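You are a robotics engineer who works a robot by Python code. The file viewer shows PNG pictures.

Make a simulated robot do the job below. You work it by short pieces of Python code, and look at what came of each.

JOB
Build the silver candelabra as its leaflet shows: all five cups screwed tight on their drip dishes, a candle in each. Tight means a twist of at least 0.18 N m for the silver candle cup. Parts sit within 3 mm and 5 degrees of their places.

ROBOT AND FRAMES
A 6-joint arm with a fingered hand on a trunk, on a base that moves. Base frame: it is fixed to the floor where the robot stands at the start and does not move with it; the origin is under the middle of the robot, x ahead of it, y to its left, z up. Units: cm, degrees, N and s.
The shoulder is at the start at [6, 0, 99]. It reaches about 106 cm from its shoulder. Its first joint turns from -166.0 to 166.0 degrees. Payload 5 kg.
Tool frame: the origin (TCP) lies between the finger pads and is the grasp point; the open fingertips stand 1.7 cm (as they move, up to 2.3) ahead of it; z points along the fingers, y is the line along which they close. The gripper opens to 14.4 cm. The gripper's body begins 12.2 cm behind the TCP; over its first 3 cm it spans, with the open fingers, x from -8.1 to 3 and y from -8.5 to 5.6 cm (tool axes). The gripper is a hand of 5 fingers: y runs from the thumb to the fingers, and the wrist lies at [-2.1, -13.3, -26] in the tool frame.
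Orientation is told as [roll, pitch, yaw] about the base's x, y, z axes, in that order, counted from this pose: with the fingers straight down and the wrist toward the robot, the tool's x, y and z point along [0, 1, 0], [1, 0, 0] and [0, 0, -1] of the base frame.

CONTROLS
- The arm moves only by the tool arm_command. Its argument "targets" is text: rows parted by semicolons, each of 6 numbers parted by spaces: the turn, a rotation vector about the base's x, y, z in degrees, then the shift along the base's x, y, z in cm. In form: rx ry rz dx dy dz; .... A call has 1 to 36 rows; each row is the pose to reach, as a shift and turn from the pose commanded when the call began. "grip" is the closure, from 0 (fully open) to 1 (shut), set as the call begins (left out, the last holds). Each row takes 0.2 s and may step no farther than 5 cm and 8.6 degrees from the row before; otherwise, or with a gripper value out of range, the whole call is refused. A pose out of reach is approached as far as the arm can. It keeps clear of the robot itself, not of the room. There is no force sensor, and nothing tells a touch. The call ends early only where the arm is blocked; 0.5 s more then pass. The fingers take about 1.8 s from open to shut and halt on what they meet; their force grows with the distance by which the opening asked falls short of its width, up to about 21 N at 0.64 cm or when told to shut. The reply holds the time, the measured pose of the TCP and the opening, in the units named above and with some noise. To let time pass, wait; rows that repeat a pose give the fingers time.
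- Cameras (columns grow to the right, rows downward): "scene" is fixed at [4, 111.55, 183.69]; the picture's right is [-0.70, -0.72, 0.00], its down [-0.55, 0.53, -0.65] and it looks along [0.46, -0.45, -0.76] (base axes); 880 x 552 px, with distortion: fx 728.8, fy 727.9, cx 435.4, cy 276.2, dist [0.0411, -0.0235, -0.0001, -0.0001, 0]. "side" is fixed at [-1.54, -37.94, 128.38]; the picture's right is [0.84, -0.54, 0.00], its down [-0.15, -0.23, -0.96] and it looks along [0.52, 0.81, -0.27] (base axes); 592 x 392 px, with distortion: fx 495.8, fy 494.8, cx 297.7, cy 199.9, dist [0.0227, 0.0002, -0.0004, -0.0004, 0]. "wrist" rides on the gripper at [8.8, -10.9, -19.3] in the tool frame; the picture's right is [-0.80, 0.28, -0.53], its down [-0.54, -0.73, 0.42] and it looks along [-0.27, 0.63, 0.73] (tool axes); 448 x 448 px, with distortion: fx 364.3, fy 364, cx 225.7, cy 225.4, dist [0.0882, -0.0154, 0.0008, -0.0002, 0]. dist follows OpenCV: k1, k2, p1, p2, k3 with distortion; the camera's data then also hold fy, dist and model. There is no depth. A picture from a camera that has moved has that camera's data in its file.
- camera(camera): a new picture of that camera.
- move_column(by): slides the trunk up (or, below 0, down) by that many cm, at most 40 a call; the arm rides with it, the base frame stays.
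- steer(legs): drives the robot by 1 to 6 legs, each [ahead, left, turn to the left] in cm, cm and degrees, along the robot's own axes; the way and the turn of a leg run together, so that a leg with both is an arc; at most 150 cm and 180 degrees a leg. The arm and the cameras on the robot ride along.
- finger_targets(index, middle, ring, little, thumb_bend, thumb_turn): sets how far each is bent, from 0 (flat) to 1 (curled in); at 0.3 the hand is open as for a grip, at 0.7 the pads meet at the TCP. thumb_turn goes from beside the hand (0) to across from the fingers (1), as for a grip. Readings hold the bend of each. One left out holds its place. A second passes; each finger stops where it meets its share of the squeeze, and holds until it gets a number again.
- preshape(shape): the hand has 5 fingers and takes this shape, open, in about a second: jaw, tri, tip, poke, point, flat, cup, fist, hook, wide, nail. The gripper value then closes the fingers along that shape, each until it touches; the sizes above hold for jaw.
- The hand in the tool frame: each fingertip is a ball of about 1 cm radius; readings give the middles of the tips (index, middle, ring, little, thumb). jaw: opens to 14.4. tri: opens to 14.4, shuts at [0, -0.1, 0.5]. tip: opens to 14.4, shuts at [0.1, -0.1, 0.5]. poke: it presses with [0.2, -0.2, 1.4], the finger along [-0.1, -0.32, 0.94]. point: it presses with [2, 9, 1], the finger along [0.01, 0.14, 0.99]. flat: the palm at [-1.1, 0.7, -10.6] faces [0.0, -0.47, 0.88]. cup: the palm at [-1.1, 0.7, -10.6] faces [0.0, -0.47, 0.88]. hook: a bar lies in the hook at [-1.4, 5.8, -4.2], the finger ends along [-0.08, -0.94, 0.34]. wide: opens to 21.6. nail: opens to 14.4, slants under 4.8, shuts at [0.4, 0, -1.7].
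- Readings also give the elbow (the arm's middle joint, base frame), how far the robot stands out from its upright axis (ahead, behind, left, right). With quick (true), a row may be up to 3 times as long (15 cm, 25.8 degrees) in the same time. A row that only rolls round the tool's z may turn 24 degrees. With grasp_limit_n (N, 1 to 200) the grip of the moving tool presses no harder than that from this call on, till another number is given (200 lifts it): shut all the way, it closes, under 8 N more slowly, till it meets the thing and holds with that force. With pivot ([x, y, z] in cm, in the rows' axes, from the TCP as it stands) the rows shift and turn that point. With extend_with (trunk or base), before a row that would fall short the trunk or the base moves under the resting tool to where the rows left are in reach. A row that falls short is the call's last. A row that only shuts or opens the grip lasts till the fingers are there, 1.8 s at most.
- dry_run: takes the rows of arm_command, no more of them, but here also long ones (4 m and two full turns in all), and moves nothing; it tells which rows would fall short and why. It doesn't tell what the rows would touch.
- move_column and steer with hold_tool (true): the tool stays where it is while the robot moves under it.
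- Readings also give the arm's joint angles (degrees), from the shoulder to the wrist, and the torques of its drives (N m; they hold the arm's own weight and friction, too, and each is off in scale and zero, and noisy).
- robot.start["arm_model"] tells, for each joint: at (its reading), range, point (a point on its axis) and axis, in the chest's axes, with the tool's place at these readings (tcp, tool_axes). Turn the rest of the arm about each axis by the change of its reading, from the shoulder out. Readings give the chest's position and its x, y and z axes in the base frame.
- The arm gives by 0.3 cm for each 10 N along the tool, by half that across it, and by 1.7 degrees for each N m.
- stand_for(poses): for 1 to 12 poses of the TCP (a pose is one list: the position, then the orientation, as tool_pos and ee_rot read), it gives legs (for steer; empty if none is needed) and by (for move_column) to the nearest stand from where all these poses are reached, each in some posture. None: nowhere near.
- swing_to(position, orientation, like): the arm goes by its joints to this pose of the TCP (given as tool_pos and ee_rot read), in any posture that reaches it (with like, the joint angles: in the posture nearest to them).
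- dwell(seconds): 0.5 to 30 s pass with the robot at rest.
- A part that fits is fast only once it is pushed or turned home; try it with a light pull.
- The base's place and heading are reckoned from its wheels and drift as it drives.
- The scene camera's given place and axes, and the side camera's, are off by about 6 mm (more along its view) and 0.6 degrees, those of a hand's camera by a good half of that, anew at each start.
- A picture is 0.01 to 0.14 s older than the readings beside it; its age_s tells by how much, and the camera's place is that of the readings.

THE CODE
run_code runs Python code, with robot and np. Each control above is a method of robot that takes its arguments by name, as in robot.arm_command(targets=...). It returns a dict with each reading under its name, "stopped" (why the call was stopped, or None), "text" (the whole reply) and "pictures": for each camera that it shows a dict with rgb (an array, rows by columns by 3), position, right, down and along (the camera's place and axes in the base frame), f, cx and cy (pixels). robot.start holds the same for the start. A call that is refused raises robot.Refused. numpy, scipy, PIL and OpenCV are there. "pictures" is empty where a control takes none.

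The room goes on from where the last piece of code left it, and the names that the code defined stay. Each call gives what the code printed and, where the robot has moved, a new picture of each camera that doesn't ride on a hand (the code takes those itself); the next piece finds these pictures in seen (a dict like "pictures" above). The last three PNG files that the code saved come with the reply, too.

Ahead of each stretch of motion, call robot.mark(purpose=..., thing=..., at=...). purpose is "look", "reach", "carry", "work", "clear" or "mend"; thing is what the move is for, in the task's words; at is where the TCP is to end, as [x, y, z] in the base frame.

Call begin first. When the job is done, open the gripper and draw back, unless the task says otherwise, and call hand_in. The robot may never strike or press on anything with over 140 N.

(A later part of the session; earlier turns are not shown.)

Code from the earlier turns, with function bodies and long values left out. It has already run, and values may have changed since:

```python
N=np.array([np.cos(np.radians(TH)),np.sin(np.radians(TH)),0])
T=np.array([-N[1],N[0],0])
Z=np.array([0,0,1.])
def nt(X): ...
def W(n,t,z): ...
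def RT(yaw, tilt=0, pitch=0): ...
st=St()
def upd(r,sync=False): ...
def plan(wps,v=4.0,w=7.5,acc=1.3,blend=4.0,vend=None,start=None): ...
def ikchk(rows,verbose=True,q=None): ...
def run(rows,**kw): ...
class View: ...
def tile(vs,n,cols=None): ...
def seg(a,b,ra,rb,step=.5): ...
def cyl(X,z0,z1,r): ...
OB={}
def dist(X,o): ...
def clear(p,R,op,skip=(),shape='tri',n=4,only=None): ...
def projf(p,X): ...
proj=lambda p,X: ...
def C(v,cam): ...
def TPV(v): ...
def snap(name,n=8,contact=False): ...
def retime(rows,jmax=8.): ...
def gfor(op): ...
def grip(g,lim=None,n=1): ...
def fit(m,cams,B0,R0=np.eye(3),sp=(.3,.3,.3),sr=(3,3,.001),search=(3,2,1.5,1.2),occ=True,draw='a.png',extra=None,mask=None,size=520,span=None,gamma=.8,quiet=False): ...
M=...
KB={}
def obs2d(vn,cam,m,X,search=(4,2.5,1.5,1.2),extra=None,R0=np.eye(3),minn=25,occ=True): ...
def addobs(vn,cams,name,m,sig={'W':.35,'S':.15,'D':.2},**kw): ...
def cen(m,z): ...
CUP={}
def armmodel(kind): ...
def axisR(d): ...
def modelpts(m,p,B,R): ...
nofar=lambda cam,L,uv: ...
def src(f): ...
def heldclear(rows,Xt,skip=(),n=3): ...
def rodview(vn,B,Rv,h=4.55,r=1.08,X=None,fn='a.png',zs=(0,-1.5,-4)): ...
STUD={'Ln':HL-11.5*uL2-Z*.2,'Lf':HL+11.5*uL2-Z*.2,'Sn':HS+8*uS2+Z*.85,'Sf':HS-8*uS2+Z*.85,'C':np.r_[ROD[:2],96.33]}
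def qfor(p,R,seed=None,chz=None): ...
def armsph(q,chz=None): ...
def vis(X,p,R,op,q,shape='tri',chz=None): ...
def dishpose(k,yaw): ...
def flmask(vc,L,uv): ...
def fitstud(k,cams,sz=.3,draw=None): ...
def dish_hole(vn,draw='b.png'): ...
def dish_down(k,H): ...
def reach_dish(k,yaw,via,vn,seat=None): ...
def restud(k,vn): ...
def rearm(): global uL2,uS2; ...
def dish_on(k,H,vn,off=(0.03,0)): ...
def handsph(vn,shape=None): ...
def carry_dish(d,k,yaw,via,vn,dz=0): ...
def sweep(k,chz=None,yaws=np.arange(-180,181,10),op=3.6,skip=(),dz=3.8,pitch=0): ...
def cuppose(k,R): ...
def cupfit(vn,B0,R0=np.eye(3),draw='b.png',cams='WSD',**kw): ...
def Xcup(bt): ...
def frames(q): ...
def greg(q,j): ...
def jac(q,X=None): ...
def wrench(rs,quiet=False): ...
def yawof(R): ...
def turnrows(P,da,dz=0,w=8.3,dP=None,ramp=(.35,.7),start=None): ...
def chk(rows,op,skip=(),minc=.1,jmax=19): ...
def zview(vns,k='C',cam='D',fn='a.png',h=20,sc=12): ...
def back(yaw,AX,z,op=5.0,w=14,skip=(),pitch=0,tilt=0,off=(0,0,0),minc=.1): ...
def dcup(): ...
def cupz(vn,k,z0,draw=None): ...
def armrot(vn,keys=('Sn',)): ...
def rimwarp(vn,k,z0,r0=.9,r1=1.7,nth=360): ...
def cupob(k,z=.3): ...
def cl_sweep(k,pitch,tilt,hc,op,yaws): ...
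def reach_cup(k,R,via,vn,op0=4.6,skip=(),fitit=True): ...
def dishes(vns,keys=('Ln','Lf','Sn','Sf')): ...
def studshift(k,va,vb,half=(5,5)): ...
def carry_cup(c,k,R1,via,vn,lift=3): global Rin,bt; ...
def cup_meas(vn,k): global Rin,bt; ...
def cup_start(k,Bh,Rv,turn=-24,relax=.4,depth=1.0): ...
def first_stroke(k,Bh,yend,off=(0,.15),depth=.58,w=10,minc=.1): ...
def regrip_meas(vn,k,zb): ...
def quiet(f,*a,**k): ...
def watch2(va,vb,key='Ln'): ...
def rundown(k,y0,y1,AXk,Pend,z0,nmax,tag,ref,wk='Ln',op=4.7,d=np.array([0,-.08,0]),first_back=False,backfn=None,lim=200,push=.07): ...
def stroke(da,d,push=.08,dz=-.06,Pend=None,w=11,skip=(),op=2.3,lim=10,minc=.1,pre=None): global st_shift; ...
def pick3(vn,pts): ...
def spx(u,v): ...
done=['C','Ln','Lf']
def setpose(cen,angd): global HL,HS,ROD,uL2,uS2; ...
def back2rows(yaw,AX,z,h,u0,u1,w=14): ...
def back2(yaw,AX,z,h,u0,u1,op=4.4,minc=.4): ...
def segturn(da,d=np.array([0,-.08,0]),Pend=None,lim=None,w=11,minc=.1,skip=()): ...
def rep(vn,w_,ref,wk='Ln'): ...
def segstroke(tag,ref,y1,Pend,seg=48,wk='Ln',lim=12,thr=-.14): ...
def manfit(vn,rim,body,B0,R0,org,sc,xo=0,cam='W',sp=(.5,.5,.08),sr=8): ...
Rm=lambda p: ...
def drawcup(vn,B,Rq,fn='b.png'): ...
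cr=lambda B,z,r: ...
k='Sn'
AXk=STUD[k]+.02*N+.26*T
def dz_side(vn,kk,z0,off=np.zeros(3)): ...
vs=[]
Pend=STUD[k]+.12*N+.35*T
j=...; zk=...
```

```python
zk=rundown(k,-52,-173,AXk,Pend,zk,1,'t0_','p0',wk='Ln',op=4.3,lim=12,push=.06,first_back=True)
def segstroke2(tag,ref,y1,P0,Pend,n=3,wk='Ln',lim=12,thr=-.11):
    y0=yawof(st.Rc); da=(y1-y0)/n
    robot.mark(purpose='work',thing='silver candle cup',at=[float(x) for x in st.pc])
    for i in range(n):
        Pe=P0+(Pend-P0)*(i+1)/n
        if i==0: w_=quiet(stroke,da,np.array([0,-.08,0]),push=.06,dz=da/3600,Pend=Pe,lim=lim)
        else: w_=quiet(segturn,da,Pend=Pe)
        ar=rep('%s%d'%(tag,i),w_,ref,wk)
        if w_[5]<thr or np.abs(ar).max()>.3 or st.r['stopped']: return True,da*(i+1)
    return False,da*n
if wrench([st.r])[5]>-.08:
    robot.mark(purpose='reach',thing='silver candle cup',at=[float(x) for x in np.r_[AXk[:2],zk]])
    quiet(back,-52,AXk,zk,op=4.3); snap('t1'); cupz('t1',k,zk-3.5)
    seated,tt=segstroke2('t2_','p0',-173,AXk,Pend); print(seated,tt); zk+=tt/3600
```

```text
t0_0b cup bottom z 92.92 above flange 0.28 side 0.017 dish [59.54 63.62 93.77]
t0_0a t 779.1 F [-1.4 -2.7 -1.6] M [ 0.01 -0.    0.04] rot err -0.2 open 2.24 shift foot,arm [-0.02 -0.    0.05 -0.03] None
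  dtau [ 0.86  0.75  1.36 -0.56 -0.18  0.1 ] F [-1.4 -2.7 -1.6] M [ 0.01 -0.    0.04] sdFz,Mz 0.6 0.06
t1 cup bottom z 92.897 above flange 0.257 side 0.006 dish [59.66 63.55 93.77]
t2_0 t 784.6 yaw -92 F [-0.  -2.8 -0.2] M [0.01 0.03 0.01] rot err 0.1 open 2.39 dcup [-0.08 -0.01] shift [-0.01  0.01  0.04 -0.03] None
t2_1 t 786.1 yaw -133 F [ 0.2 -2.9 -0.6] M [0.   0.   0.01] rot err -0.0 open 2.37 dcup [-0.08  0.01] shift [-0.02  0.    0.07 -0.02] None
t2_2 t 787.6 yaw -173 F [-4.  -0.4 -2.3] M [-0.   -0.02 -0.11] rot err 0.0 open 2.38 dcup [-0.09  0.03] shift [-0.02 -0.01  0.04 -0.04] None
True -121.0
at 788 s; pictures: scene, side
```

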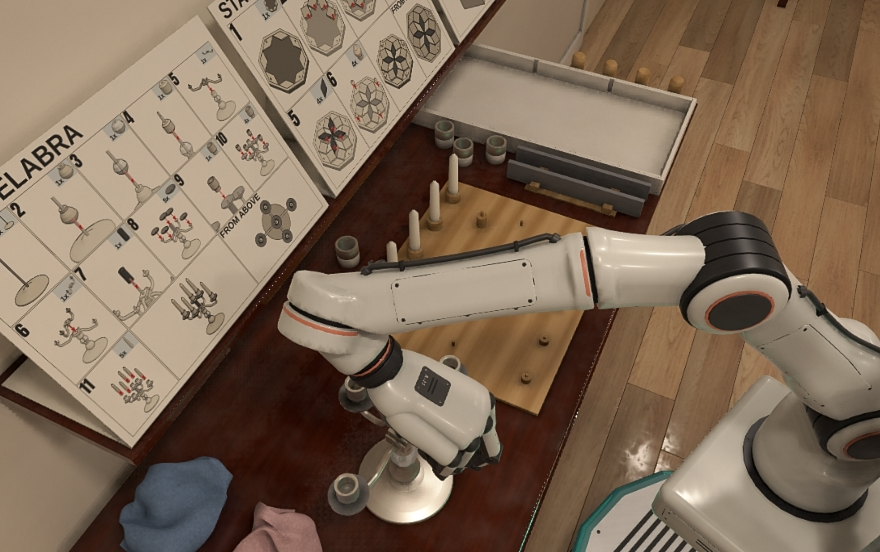

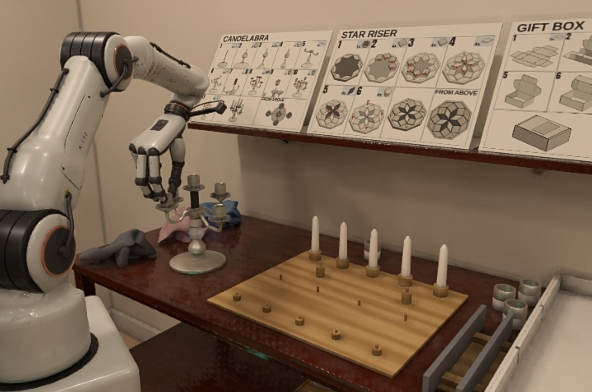

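```python
robot.mark(purpose='reach',thing='silver candle cup',at=[float(x) for x in np.r_[AXk[:2],zk]])
quiet(back,-56,AXk,zk,op=4.3); wrench([st.r]); snap('t3'); cupz('t3',k,zk-3.5)
robot.mark(purpose='work',thing='silver candle cup',at=[float(x) for x in st.pc])
w_=stroke(-24,np.array([0,-.08,0]),push=.04,dz=0,Pend=AXk+.02*N+.03*T,lim=200,w=5); rep('t4',w_,'p0')
```

```text
dtau [-0.25 -0.26 -0.34  0.02 -0.06  0.03] F [-0.   0.6  0.5] M [-0.   -0.   -0.02] sdFz,Mz 0.6 0.05
t3 cup bottom z 92.883 above flange 0.243 side 0.02 dish [59.6  63.47 93.77]
rows 9 qmin [-65.13  12.5    0.    89.39 -66.51  92.2   85.78] qmax [-63.67  21.62   0.   101.6  -64.88 111.78  92.7 ] maxstep 4.0 err 0.0
  clear [(0.99, 'dishC', 'index', 1), (1.19, 'dishSn', 'middletip', 1), (1.92, 'cC', 'index', 0)]
t 793.1 stopped None ntz [59.6  63.47 96.51] err [-0.03 -0.18  0.11] rot err [-0.13 -0.43  0.3 ] open 2.14 bend [0.66, 0.65, 1.0, 1.0, 0.63, 1.0]
  tips [[1.17, 1.94, 0.53], [-1.24, 1.98, 0.59], [-3.54, -0.61, -9.32], [-5.2, -0.81, -10.07], [-0.28, -2.33, 0.37]]
  q [-63.6, 20.8, 0.0, 90.3, -66.5, 110.9, 93.2] tau [1.29, -24.21, -0.14, -15.24, -1.59, 0.82, 0.47]
  dtau [0.75 0.24 1.33 0.31 0.43 0.16] F [-0.7 -1.1 -1.6] M [ 0.04 -0.01 -0.25] sdFz,Mz 0.5 0.049
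t4 t 793.1 yaw -80 F [-0.7 -1.1 -1.6] M [ 0.04 -0.01 -0.25] rot err 0.3 open 2.14 dcup [-0.13 -0.02] shift [ 0.    0.03  0.04 -0.03] None
at 793 s; pictures: scene, side
```

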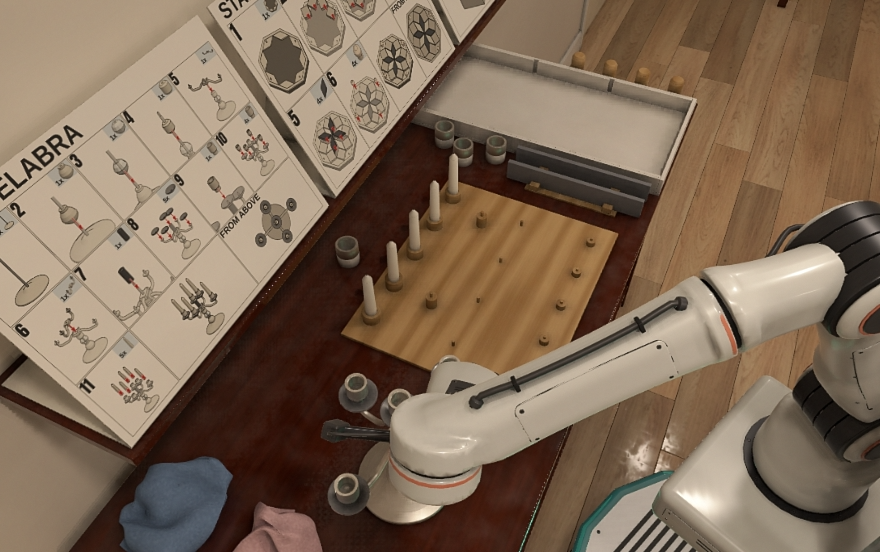

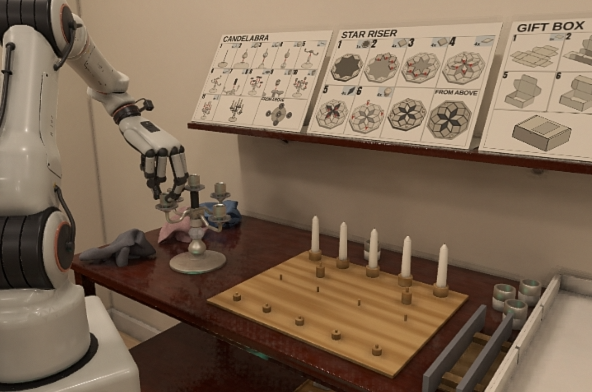

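```python
w_=segturn(-12,w=5); rep('t5',w_,'p0')
r=robot.dwell(seconds=.5); upd(r); wrench(st.log[-2:])
```

```text
rows 4 qmin [-63.6   20.8    0.    83.79 -67.19 110.9   93.2 ] qmax [-62.27  25.51   0.    90.3  -66.5  120.93  95.75] maxstep 3.1 err 0.01
  clear [(1.18, 'dishSn', 'middletip', 1), (1.9, 'S', 'indextip', 3), (2.69, 'dishC', 'indextip', 0)]
t 794.3 stopped None ntz [59.59 63.44 96.49] err [-0.02 -0.21  0.1 ] rot err [-0.01 -0.3   0.5 ] open 2.19 bend [0.66, 0.65, 1.0, 1.0, 0.63, 1.0]
  tips [[1.15, 1.8, 0.46], [-1.25, 1.87, 0.52], [-3.54, -0.61, -9.32], [-5.2, -0.81, -10.07], [-0.24, -2.29, 0.48]]
  q [-62.1, 24.7, 0.0, 84.7, -66.9, 119.8, 96.0] tau [1.39, -24.83, -0.11, -15.26, -1.45, 0.84, 0.56]
  dtau [0.85 1.03 1.21 0.2  0.34 0.25] F [-0.1 -1.1 -2.4] M [ 0.01 -0.01 -0.32] sdFz,Mz 0.5 0.049
t5 t 794.3 yaw -92 F [-0.1 -1.1 -2.4] M [ 0.01 -0.01 -0.32] rot err 0.5 open 2.19 dcup [-0.13 -0.06] shift [-0.01  0.02  0.04 -0.03] None
  dtau [0.79 0.97 1.31 0.22 0.3  0.26] F [-0.  -1.  -2.6] M [ 0.03 -0.03 -0.32] sdFz,Mz 0.4 0.043
at 795 s; pictures: scene, side
```

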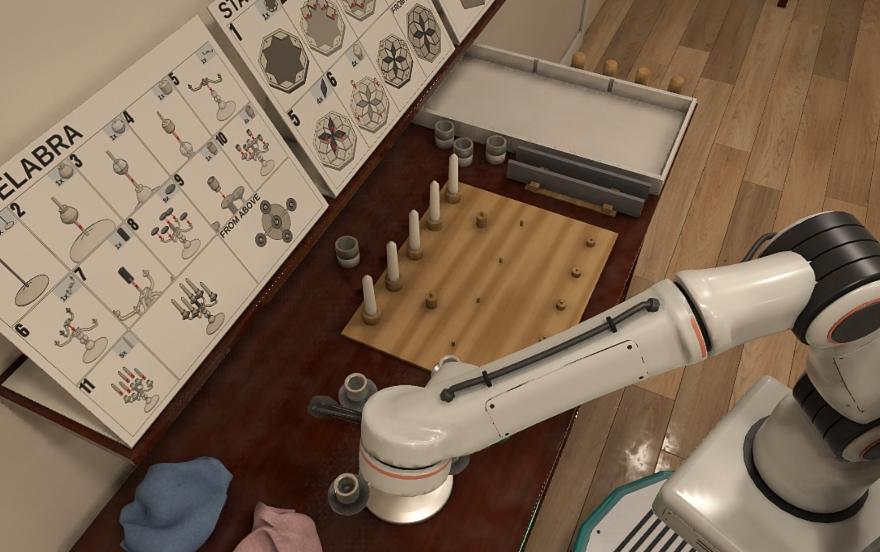

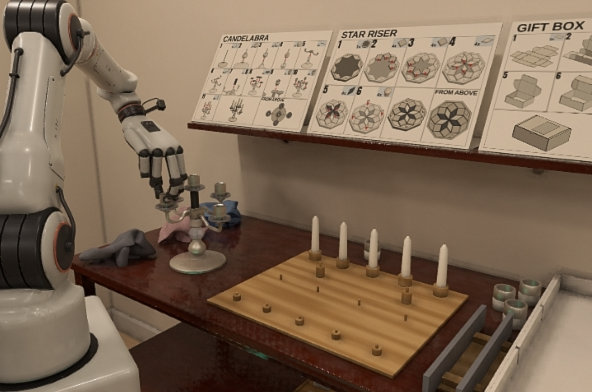

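```python
done.append('Sn'); OB['cSn']=cupob('Sn')
p=C('t5','S')
vs=[View(p,(85,355,185,435),9,gamma=1.0),View(p,(150,265,250,345),9,gamma=1.0),View(p,(340,240,440,335),7.5,gamma=.9),View(C('t5','D'),(300,205,400,285),9,gamma=.9)]
tile(vs,'a.png',2)
print([nt(KB[j]) for j in KB])
```

```text
[array([87.5 , 37.73, 77.03]), array([87.6 , 28.96, 76.99]), array([87.69, 20.18, 77.01]), array([87.75, 11.38, 77.  ]), array([87.88,  2.59, 76.99])]
at 795 s; pictures: a.png
```

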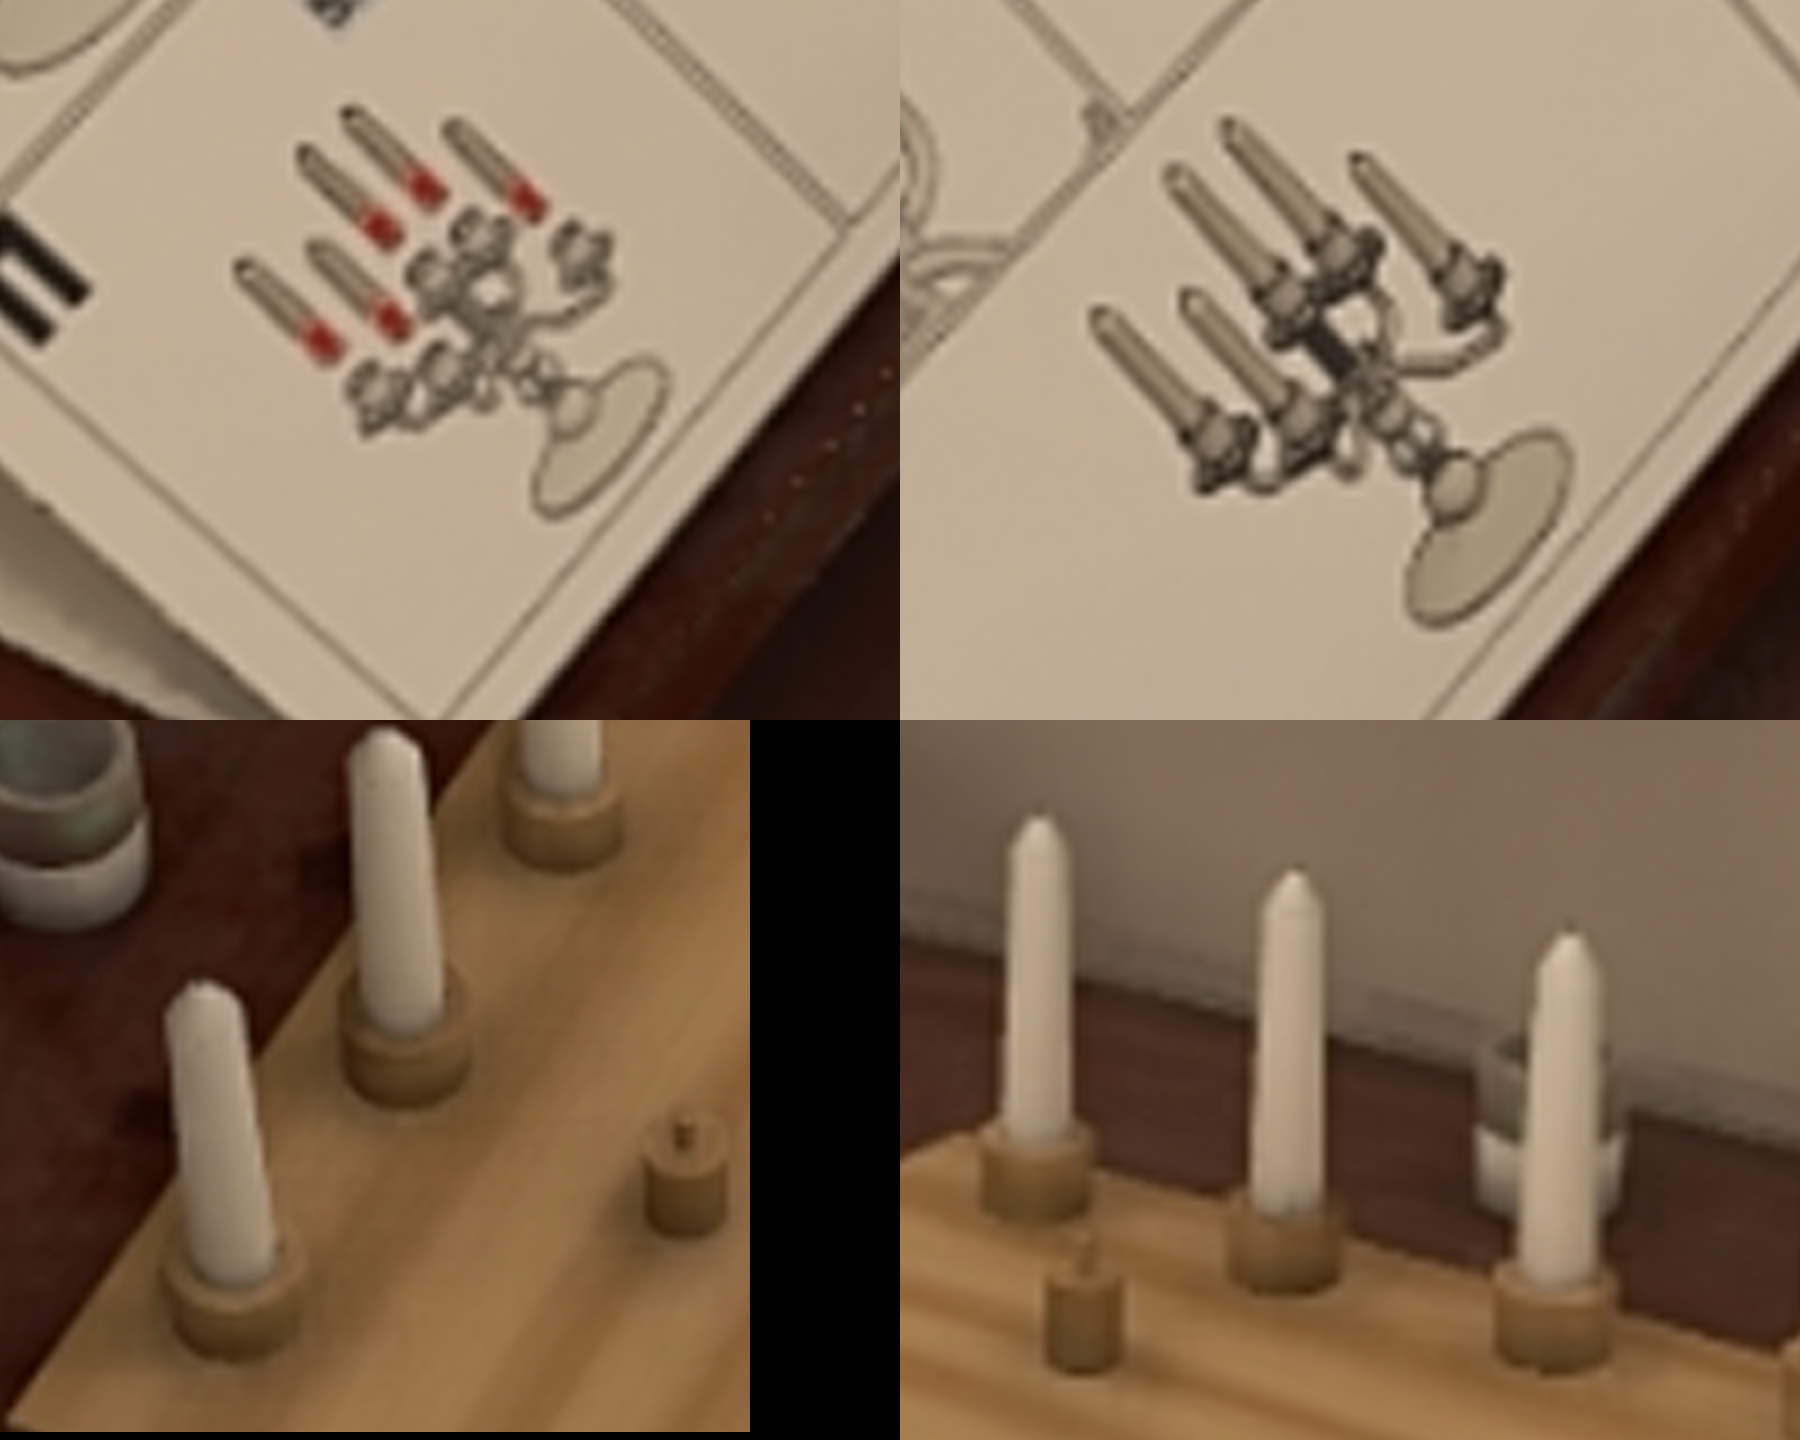

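```python
vs=[]
for vn,B0 in (('o0',np.r_[CUP['E'][:2],76.97]),('n5',STUD['C']+Z*.3),('p0',STUD['C']+Z*.3),('t1',STUD['C']+Z*.3)):
    p=C(vn,'W'); uv=proj(p,B0+Z*3.85); print(vn,uv)
    if not(10<uv[0]<438 and 10<uv[1]<438): continue
    B,_=fit(M['rim'],[(vn,'W')],B0,sp=(.3,.3,.001),sr=(.001,.001,.001),draw=None,quiet=True,occ=False,search=(3,2,1.2))
    h=int(np.ptp(projf(p,cr(B,3.85,1.54)),axis=0).max()*.65)
    V0=View(p,center=B+Z*3.85,half=h,sc=240/h,gamma=.8); V=View(p,center=B+Z*3.85,half=h,sc=240/h,gamma=.8)
    V.dots(cr(B,3.85,1.54),(0,255,0),1)
    for d,c in ((1.5,(255,0,0)),(2.0,(255,255,0)),(2.5,(0,128,255))): V.dots(cr(B,3.85-d,1.05),c,1)
    vs+=[V0,V]
tile(vs,'a.png',4)
```

```text
o0 [159.41 341.39]
n5 [112.26 288.09]
p0 [211.7  165.65]
t1 [214.31 162.99]
at 795 s; pictures: a.png
```

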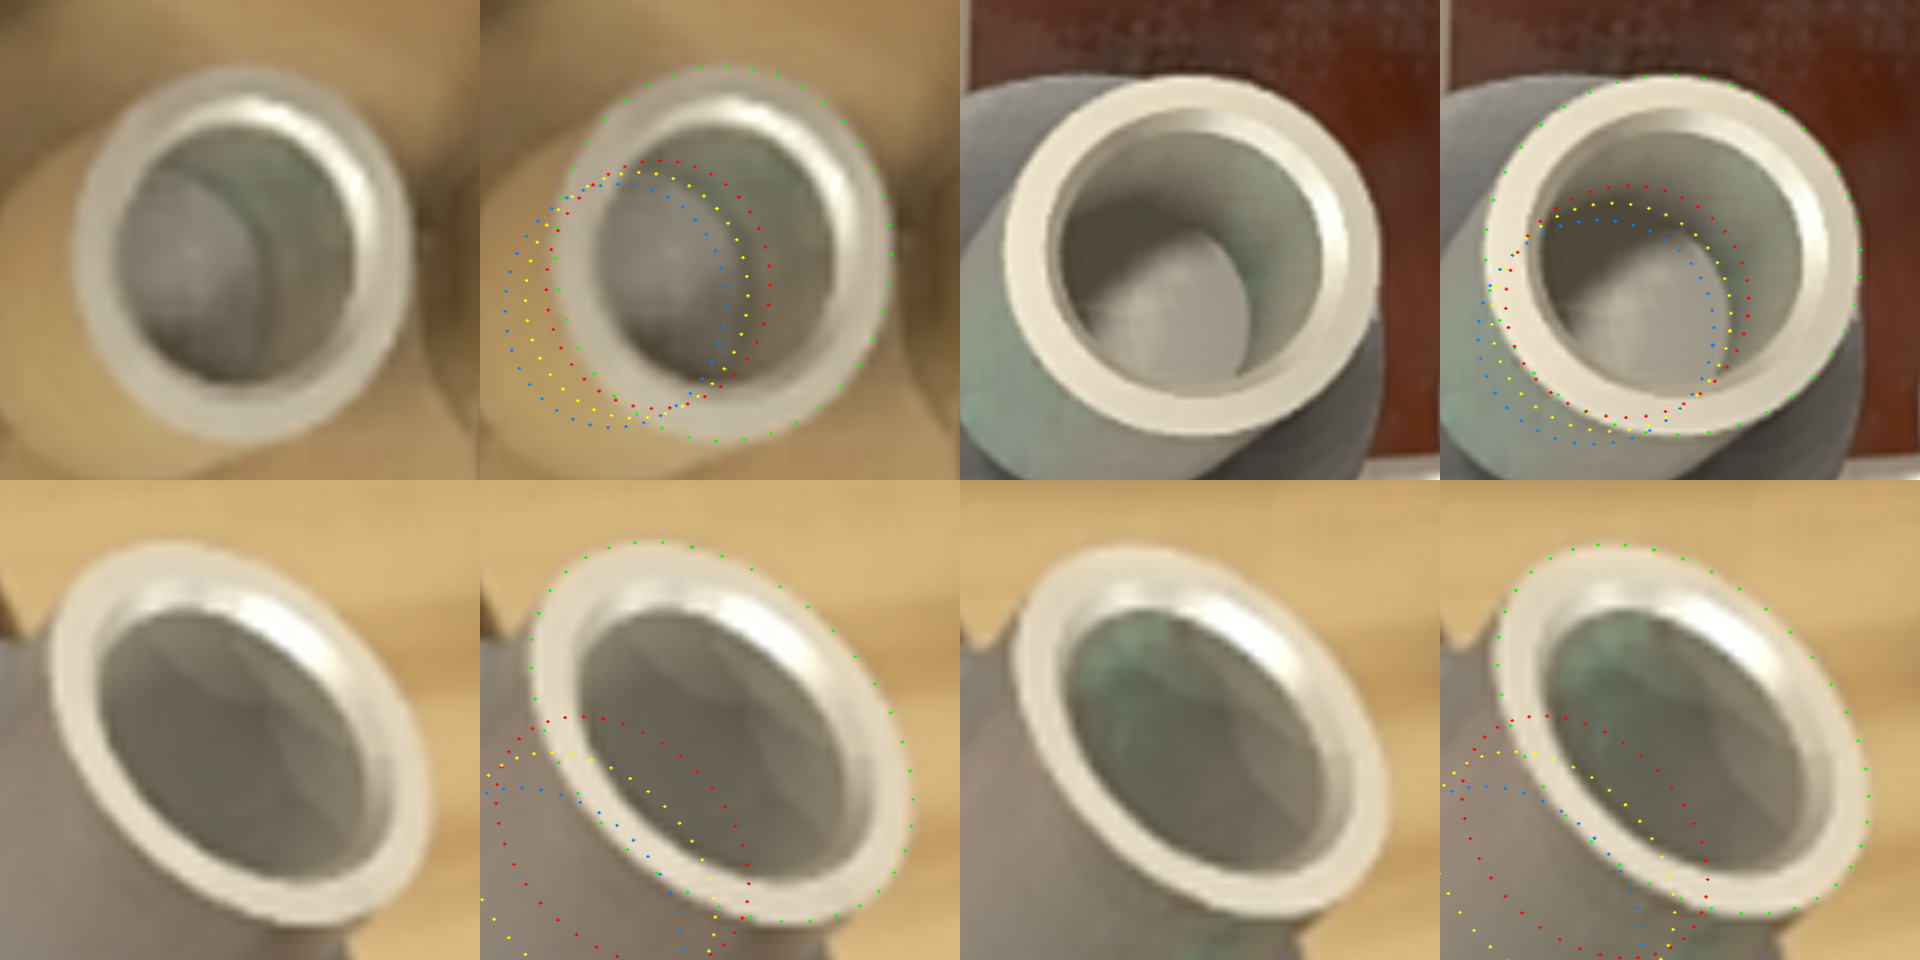

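```python
HG=7.0; bk0=np.array([-.05,.03,HG])
def candob(B): return [('sph',np.vstack([seg(B+Z*.5,B+Z*11,1.03,.87,.4),seg(B+Z*11,B+Z*12.3,.8,.2,.3)]))]
def holder(j): return [cyl(KB[j],77,79.25,1.7)]
print([ (o[0], np.shape(o[1])) for o in OB['k1']])
def Xcand(bk,ax=np.array([0,0,-1.])):
    zs=np.linspace(.9,11.3,16); return np.c_[bk+zs[:,None]*ax,np.interp(zs,[2.4,11],[1.02,.87])]
for j in KB:
    print('k',j,[(y,clear(np.r_[KB[j][:2],77+HG],RT(y),3.4,skip=('k'+j,),n=1)[0][:2],clear(np.r_[KB[j][:2],91.2],RT(y),3.4,skip=('k'+j,),n=1)[0][:2]) for y in (0,15,25,35)])
OBs=dict(OB)
for kk in ('Lf','Ln','Sf','Sn','C'):
    o=[]
    for y in (0,20,30,40,50,60,70):
        p=STUD[kk]+Z*(2.15+HG); c=clear(p,RT(y),3.4,n=1,skip=('c'+kk,'dish'+kk))[0]; ph=p+Z*2.6; q=qfor(ph,RT(y))
        X=STUD[kk]+Z*np.linspace(3.5,8,8)[:,None]; o.append((y,c[0],c[1],int(q[5]),vis(X,ph,RT(y),1,q)))
    print(kk,o); OB['K'+kk]=candob(STUD[kk]+Z*2.15)
OB.clear(); OB.update(OBs)
```

```text
[('cyl', ()), ('sph', (42, 4))]
k 1 [(0, (1.58, 'k2'), (0.97, 'shelf')), (15, (1.99, 'k2'), (0.25, 'shelf')), (25, (2.48, 'k2'), (-0.24, 'shelf')), (35, (2.47, 'shelf'), (-0.8, 'shelf'))]
k 2 [(0, (1.58, 'k3'), (0.92, 'shelf')), (15, (1.98, 'k3'), (0.2, 'shelf')), (25, (2.47, 'k3'), (-0.3, 'shelf')), (35, (2.39, 'shelf'), (-0.86, 'shelf'))]
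k 3 [(0, (1.61, 'k4'), (0.87, 'shelf')), (15, (2.01, 'k4'), (0.15, 'shelf')), (25, (2.51, 'k4'), (-0.35, 'shelf')), (35, (2.31, 'shelf'), (-0.92, 'shelf'))]
k 4 [(0, (1.59, 'k5'), (0.84, 'shelf')), (15, (2.0, 'k5'), (0.12, 'shelf')), (25, (2.48, 'k5'), (-0.39, 'shelf')), (35, (2.25, 'shelf'), (-0.95, 'shelf'))]
k 5 [(0, (4.74, 'shelf'), (0.78, 'shelf')), (15, (4.02, 'shelf'), (0.06, 'shelf')), (25, (3.18, 'shelf'), (-0.45, 'shelf')), (35, (2.14, 'shelf'), (-1.02, 'shelf'))]
Lf [(0, 5.91, 'cC', 57, [0.62, 1.0]), (20, 6.5, 'cC', 45, [1.0, 1.0]), (30, 6.27, 'dishC', 43, [1.0, 1.0]), (40, 5.8, 'dishC', 44, [1.0, 1.0]), (50, 5.2, 'cC', 49, [1.0, 1.0]), (60, 4.68, 'cC', 55, [1.0, 1.0]), (70, 4.35, 'cC', 63, [0.5, 1.0])]
Ln [(0, 6.63, 'dishC', 42, [1.0, 1.0]), (20, 5.73, 'dishC', 41, [1.0, 1.0]), (30, 5.13, 'dishC', 45, [1.0, 1.0]), (40, 4.63, 'dishC', 51, [1.0, 1.0]), (50, 4.28, 'dishC', 59, [0.88, 1.0]), (60, 4.06, 'cC', 67, [0.75, 1.0]), (70, 3.97, 'cC', 75, [0.62, 1.0])]
Sf [(0, 2.54, 'cC', 51, [1.0, 1.0]), (20, 3.12, 'cC', 46, [1.0, 1.0]), (30, 3.55, 'cC', 48, [1.0, 1.0]), (40, 4.03, 'cC', 53, [1.0, 1.0]), (50, 4.12, 'shelf', 60, [1.0, 1.0]), (60, 3.84, 'shelf', 68, [0.88, 1.0]), (70, 3.78, 'shelf', 77, [0.75, 1.0])]
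Sn [(0, 1.25, 'cC', 55, [1.0, 1.0]), (20, 1.34, 'cC', 44, [1.0, 1.0]), (30, 1.78, 'cC', 43, [1.0, 1.0]), (40, 2.42, 'cC', 46, [1.0, 1.0]), (50, 3.16, 'cC', 51, [0.62, 1.0]), (60, 3.74, 'cC', 58, [0.5, 1.0]), (70, 4.21, 'cC', 65, [0.38, 1.0])]
C [(0, 0.69, 'KSf', 57, [1.0, 1.0]), (20, 1.07, 'KSf', 50, [1.0, 1.0]), (30, 1.8, 'KSf', 50, [1.0, 1.0]), (40, 2.65, 'KSf', 54, [1.0, 1.0]), (50, 2.7, 'KSf', 60, [1.0, 1.0]), (60, 3.05, 'KSf', 67, [0.75, 1.0]), (70, 3.31, 'KSf', 75, [0.62, 1.0])]
at 795 s; pictures: none, as the robot has not moved
```

```python
M['cand']=dict(hulls=[dict(prof=[(2.4,1.01),(11,.86),(12.25,.18)],keep=(2.8,12.1))])
def reach_cand(j,R,via,vn,op0=4.3,lift=4.5,skip=(),go_=True,thing0='silver candle cup',minc=.15):
    pg=np.r_[KB[j][:2],77.0]-R@bk0+T*.17; x=R[:,0]
    r0=[(st.pc+Z*.05,st.Rc),(st.pc+Z*.15,st.Rc)]
    wps=[(st.pc+Z*lift,st.Rc)]+via+[(pg+x*5+Z*5.2,R),(pg+Z*4.0,R,2.0),(pg,R,1.1)]
    rows=plan(wps,blend=2.5,start=r0[-1]); rows=retime(r0+rows); chk(rows,op0,skip=skip,minc=minc,jmax=11)
    Q=ikchk(rows,False); print('arm clear',min((np.min([dist(armsph(q)[:,:3],o) for kk in OB if kk[0] in 'Ks' and kk!='stack' for o in OB[kk]],0)-armsph(q)[:,3]).min() for q in Q).round(1))
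    if not go_: return rows
    robot.mark(purpose='clear',thing=thing0,at=[float(x) for x in st.pc+Z*lift])
    robot.mark(purpose='reach',thing='candle',at=[float(x) for x in pg])
    run(rows,grip=gfor(op0)); snap(vn); tp,R=TPV(vn)
    B,Rv=fit(M['cand'],[(vn,'W'),(vn,'S'),(vn,'D')],KB[j],sp=(.3,.3,.02),sr=(1,1,.001),draw='b.png',span=.7); print('in tool at grip height',R.T@(B+Rv[:,2]*HG-tp)); return B,Rv
viaA=[(W(62,58,103),RT(-62)),(W(74,46,96),RT(5))]
rows=reach_cand('1',RT(15),viaA,'u0',lift=5.8,go_=False)
```

```text
rows 34 qmin [-62.26   2.24   0.    79.76 -73.32  29.42 -49.03] qmax [-15.13  35.74   0.   111.48  20.42 128.92  95.9 ] maxstep 8.2 err 0.01
  clear [(0.68, 'cSn', 'indextip', 0), (1.26, 'dishSn', 'indextip', 0), (1.32, 'k1', 'thumbtip', 33)]
arm clear 4.0
at 795 s; pictures: none, as the robot has not moved
```

```python
B,Rv=reach_cand('1',RT(15),viaA,'u0',lift=5.8)
print(watch2('p0','u0','Ln'))
```

```text
rows 34 qmin [-62.26   2.24   0.    79.76 -73.32  29.42 -49.03] qmax [-15.13  35.74   0.   111.48  20.42 128.92  95.9 ] maxstep 8.2 err 0.01
  clear [(0.68, 'cSn', 'indextip', 0), (1.26, 'dishSn', 'indextip', 0), (1.32, 'k1', 'thumbtip', 33)]
arm clear 4.0
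t 803.3 stopped None ntz [87.42 37.72 84.13] err [-0.04 -0.22  0.13] rot err [ 0.03 -0.1  -0.2 ] open 4.34 bend [0.58, 0.58, 0.95, 0.96, 0.58, 1.0]
  tips [[1.17, 3.06, 0.47], [-1.21, 3.23, 0.57], [-3.5, -0.93, -7.88], [-5.22, -1.25, -8.82], [-0.12, -3.26, 0.4]]
  q [-14.9, 35.5, 0.0, 86.4, 20.8, 29.4, -49.4] tau [0.53, -32.33, -0.15, -18.77, 0.72, -0.93, 0.31]
fit ntz [87.41 37.85 77.03] axis(n,t deg) [ 0.51 -0.06] yaw -0.0 sd [0.08 0.02 0.02 0.13 0.46 0.  ] bias [0.27 0.07 0.16] npts [154, 58, 28]
in tool at grip height [0.04 0.04 0.03]
[-0.02 -0.01  0.07 -0.07]
at 803 s; pictures: scene, side, b.png
```

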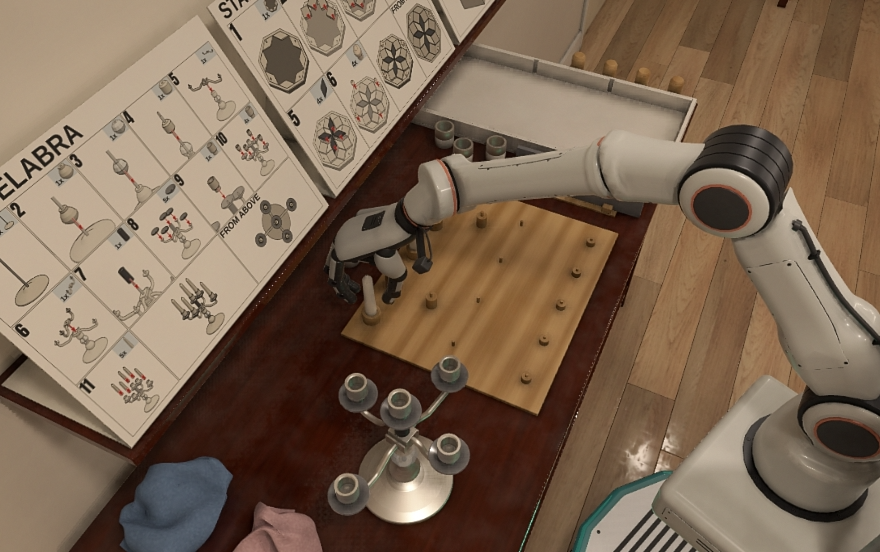

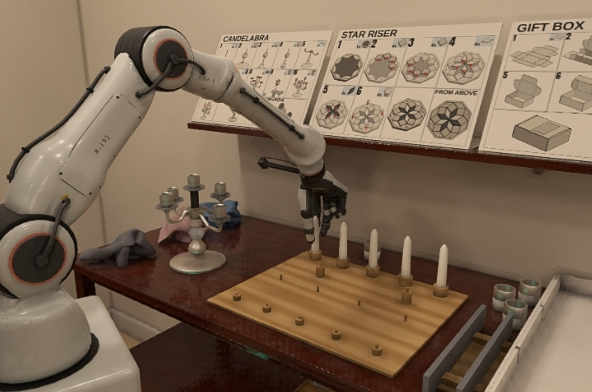

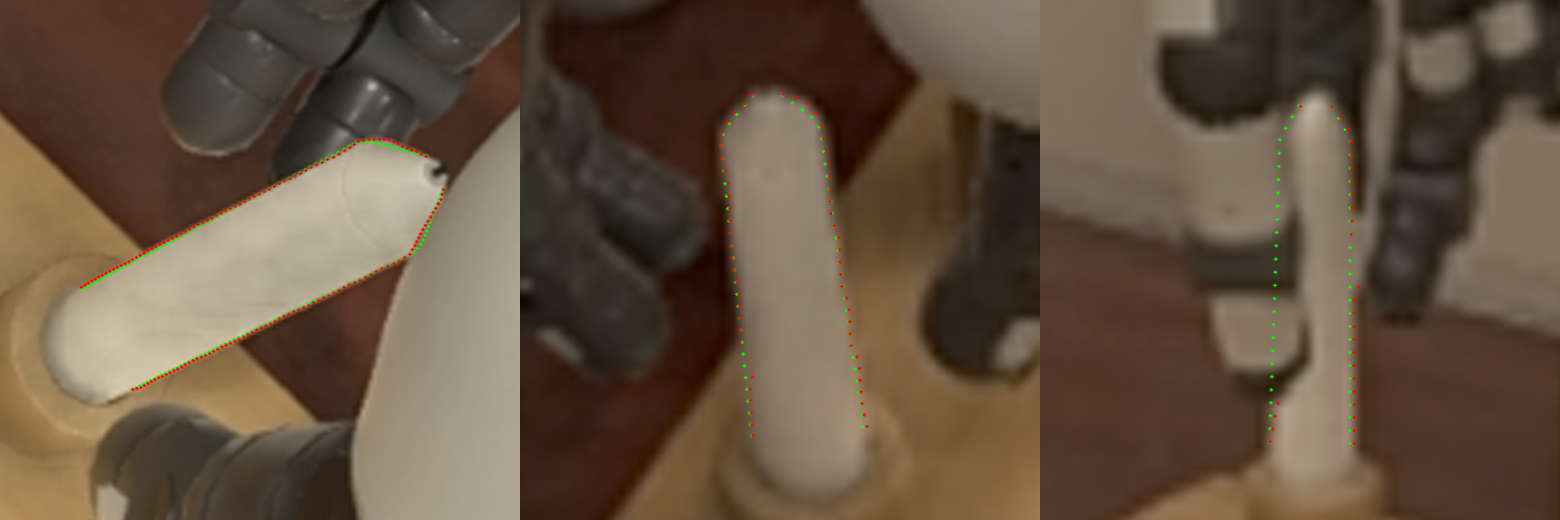

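```python
grip(1.0,12); wrench([st.r])
snap('u1',contact=True); tp,R=TPV('u1')
B1,R1_=fit(M['cand'],[('u1','W'),('u1','S'),('u1','D')],B,Rv,sp=(.3,.3,.02),sr=(2,2,.001),draw='a.png',span=.7); bk=R.T@(B1-tp); print(bk)
robot.mark(purpose='carry',thing='candle',at=[float(x) for x in STUD['Lf']+Z*(4.8+HG)])
rows=plan([(st.pc+Z*3.2,st.Rc)],v=.9,acc=.4); chk(rows,1.0,skip=('k1',)); run(rows); wrench([st.r])
snap('u2'); tp,R=TPV('u2')
B2,R2_=fit(M['cand'],[('u2','W'),('u2','S'),('u2','D')],tp+R@bk,R1_,sp=(.3,.3,.1),sr=(3,3,.001),draw='b.png',span=.9); print(R.T@(B2-tp))
```

```text
t 805.2 stopped None ntz [87.42 37.72 84.12] err [-0.04 -0.22  0.12] rot err [ 0.03 -0.1  -0.2 ] open 1.16 bend [0.69, 0.69, 0.96, 0.97, 0.66, 1.0]
  tips [[1.21, 1.21, 0.55], [-1.3, 1.34, 0.47], [-3.56, -0.99, -8.08], [-5.08, -1.07, -9.04], [0.0, -1.78, 0.48]]
  q [-14.9, 35.5, 0.0, 86.4, 20.7, 29.4, -49.4] tau [0.58, -31.76, -0.1, -18.83, 0.81, -0.96, 0.31]
  dtau [ 0.09  0.58  0.14  0.1  -0.05 -0.  ] F [ 0.8  0.2 -0.9] M [ 0.04 -0.01  0.02] sdFz,Mz 0.6 0.061
fit ntz [87.51 37.66 77.03] axis(n,t deg) [-2.45  1.39] yaw -0.0 sd [0.08 0.04 0.02 0.26 0.48 0.  ] bias [0.05 0.01 0.29] npts [86, 33, 24]
[-0.06  0.05  7.06]
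rows 5 qmin [-15.26  33.35   0.    85.26  16.56  29.4  -49.4 ] qmax [-14.9   35.5    0.    86.4   20.7   32.77 -46.51] maxstep 1.1 err 0.01
  clear [(2.39, 'k2', 'little', 0), (2.99, 'shelf', 'wrist', 4), (6.07, 'board', 'indextip', 0)]
t 806.6 stopped None ntz [87.49 37.95 87.22] err [0.03 0.01 0.02] rot err [ 0.03 -0.1  -0.2 ] open 0.91 bend [0.69, 0.69, 1.0, 1.0, 0.66, 1.0]
  tips [[1.17, 1.24, 0.65], [-1.18, 1.41, 0.58], [-3.43, -0.67, -9.33], [-5.36, -0.75, -10.04], [0.0, -1.78, 0.48]]
  q [-15.0, 33.3, 0.0, 85.0, 16.5, 33.0, -46.6] tau [0.88, -31.25, -0.15, -19.71, 0.7, -0.88, 0.33]
  dtau [ 0.38  0.67 -0.41 -0.03  0.11  0.02] F [-0.2 -0.3 -0.1] M [ 0.03  0.03 -0.02] sdFz,Mz 0.5 0.06
fit ntz [87.62 38.03 80.15] axis(n,t deg) [-1.97 -0.66] yaw -0.0 sd [0.09 0.03 0.08 0.2  0.63 0.  ] bias [0.05 0.02 0.3 ] npts [97, 39, 30]
[0.04 0.13 7.14]
at 807 s; pictures: scene, side, a.png, b.png
```

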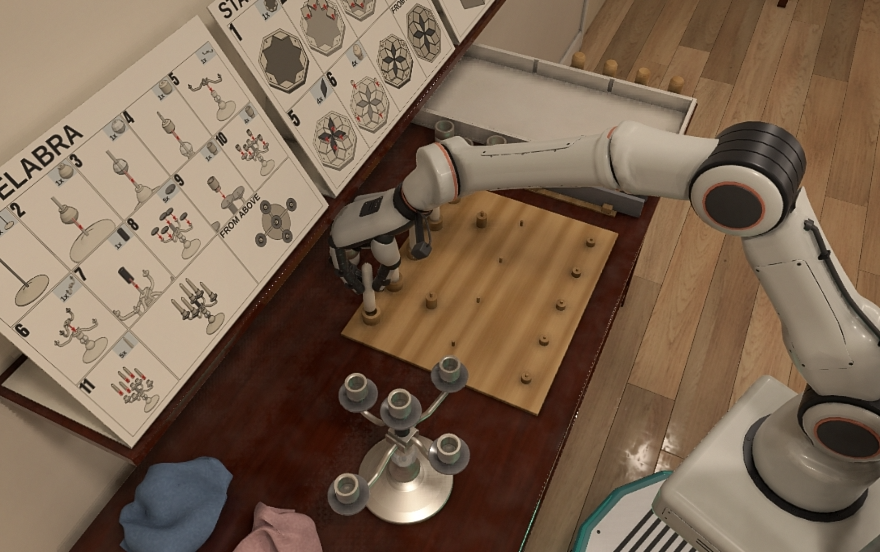

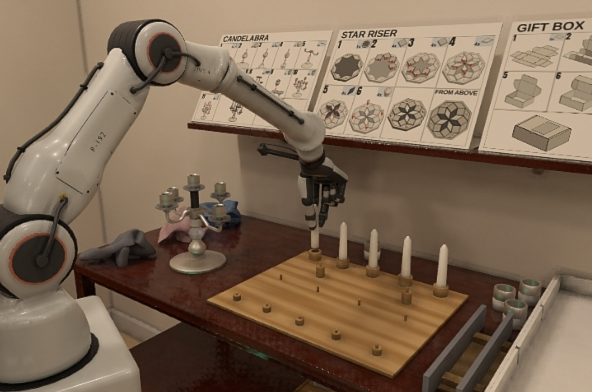

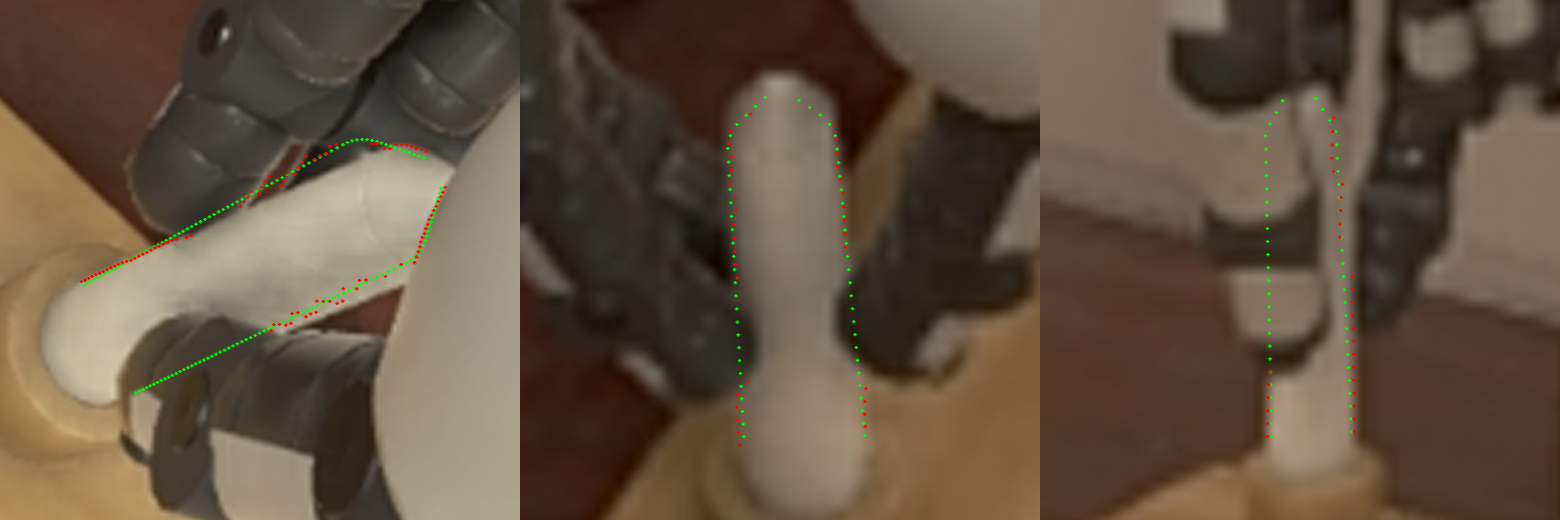

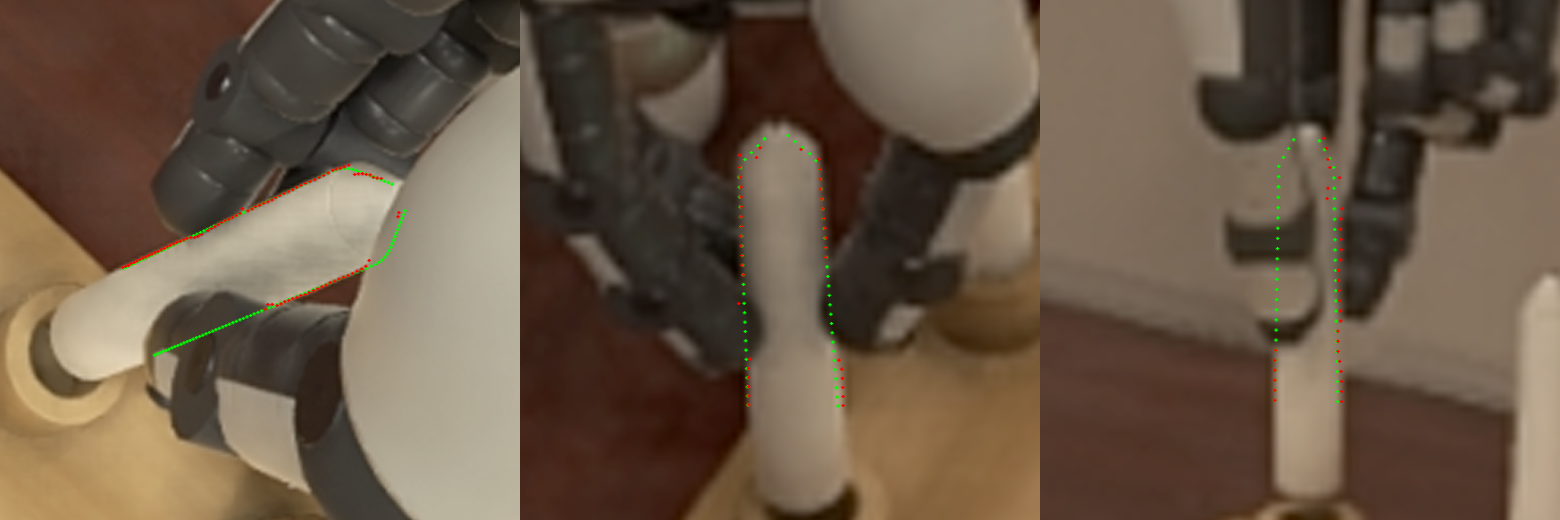

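```python
M['candF']=dict(hulls=[dict(prof=[(0,1.0),(2.4,1.02),(11,.86),(12.25,.18)],keep=(-1,12.1))])
B3,R3=fit(M['candF'],[('u2','W'),('u2','S'),('u2','D')],B2,R2_,sp=(.3,.3,.2),sr=(3,3,.001),draw=None,search=(2,1.5,1.2)); print(R.T@(B3-tp))
vs=[]
for zc in (1,11):
  for cam,h,sc in (('W',30,9),('S',14,19),('D',12,22)):
    p=C('u2',cam); V=View(p,center=B3+R3[:,2]*zc,half=h,sc=sc,gamma=.9); V.dots(B3+modelpts(M['candF'],p,B3,R3)[0]@R3.T,(0,255,0),1); vs.append(V)
tile(vs,'a.png',3)
```

```text
fit ntz [87.56 38.   80.41] axis(n,t deg) [-1.43 -0.71] yaw -0.0 sd [0.03 0.01 0.04 0.11 0.21 0.  ] bias [0.19 0.02 0.15] npts [143, 69, 55]
[0.03 0.06 6.87]
at 807 s; pictures: a.png
```

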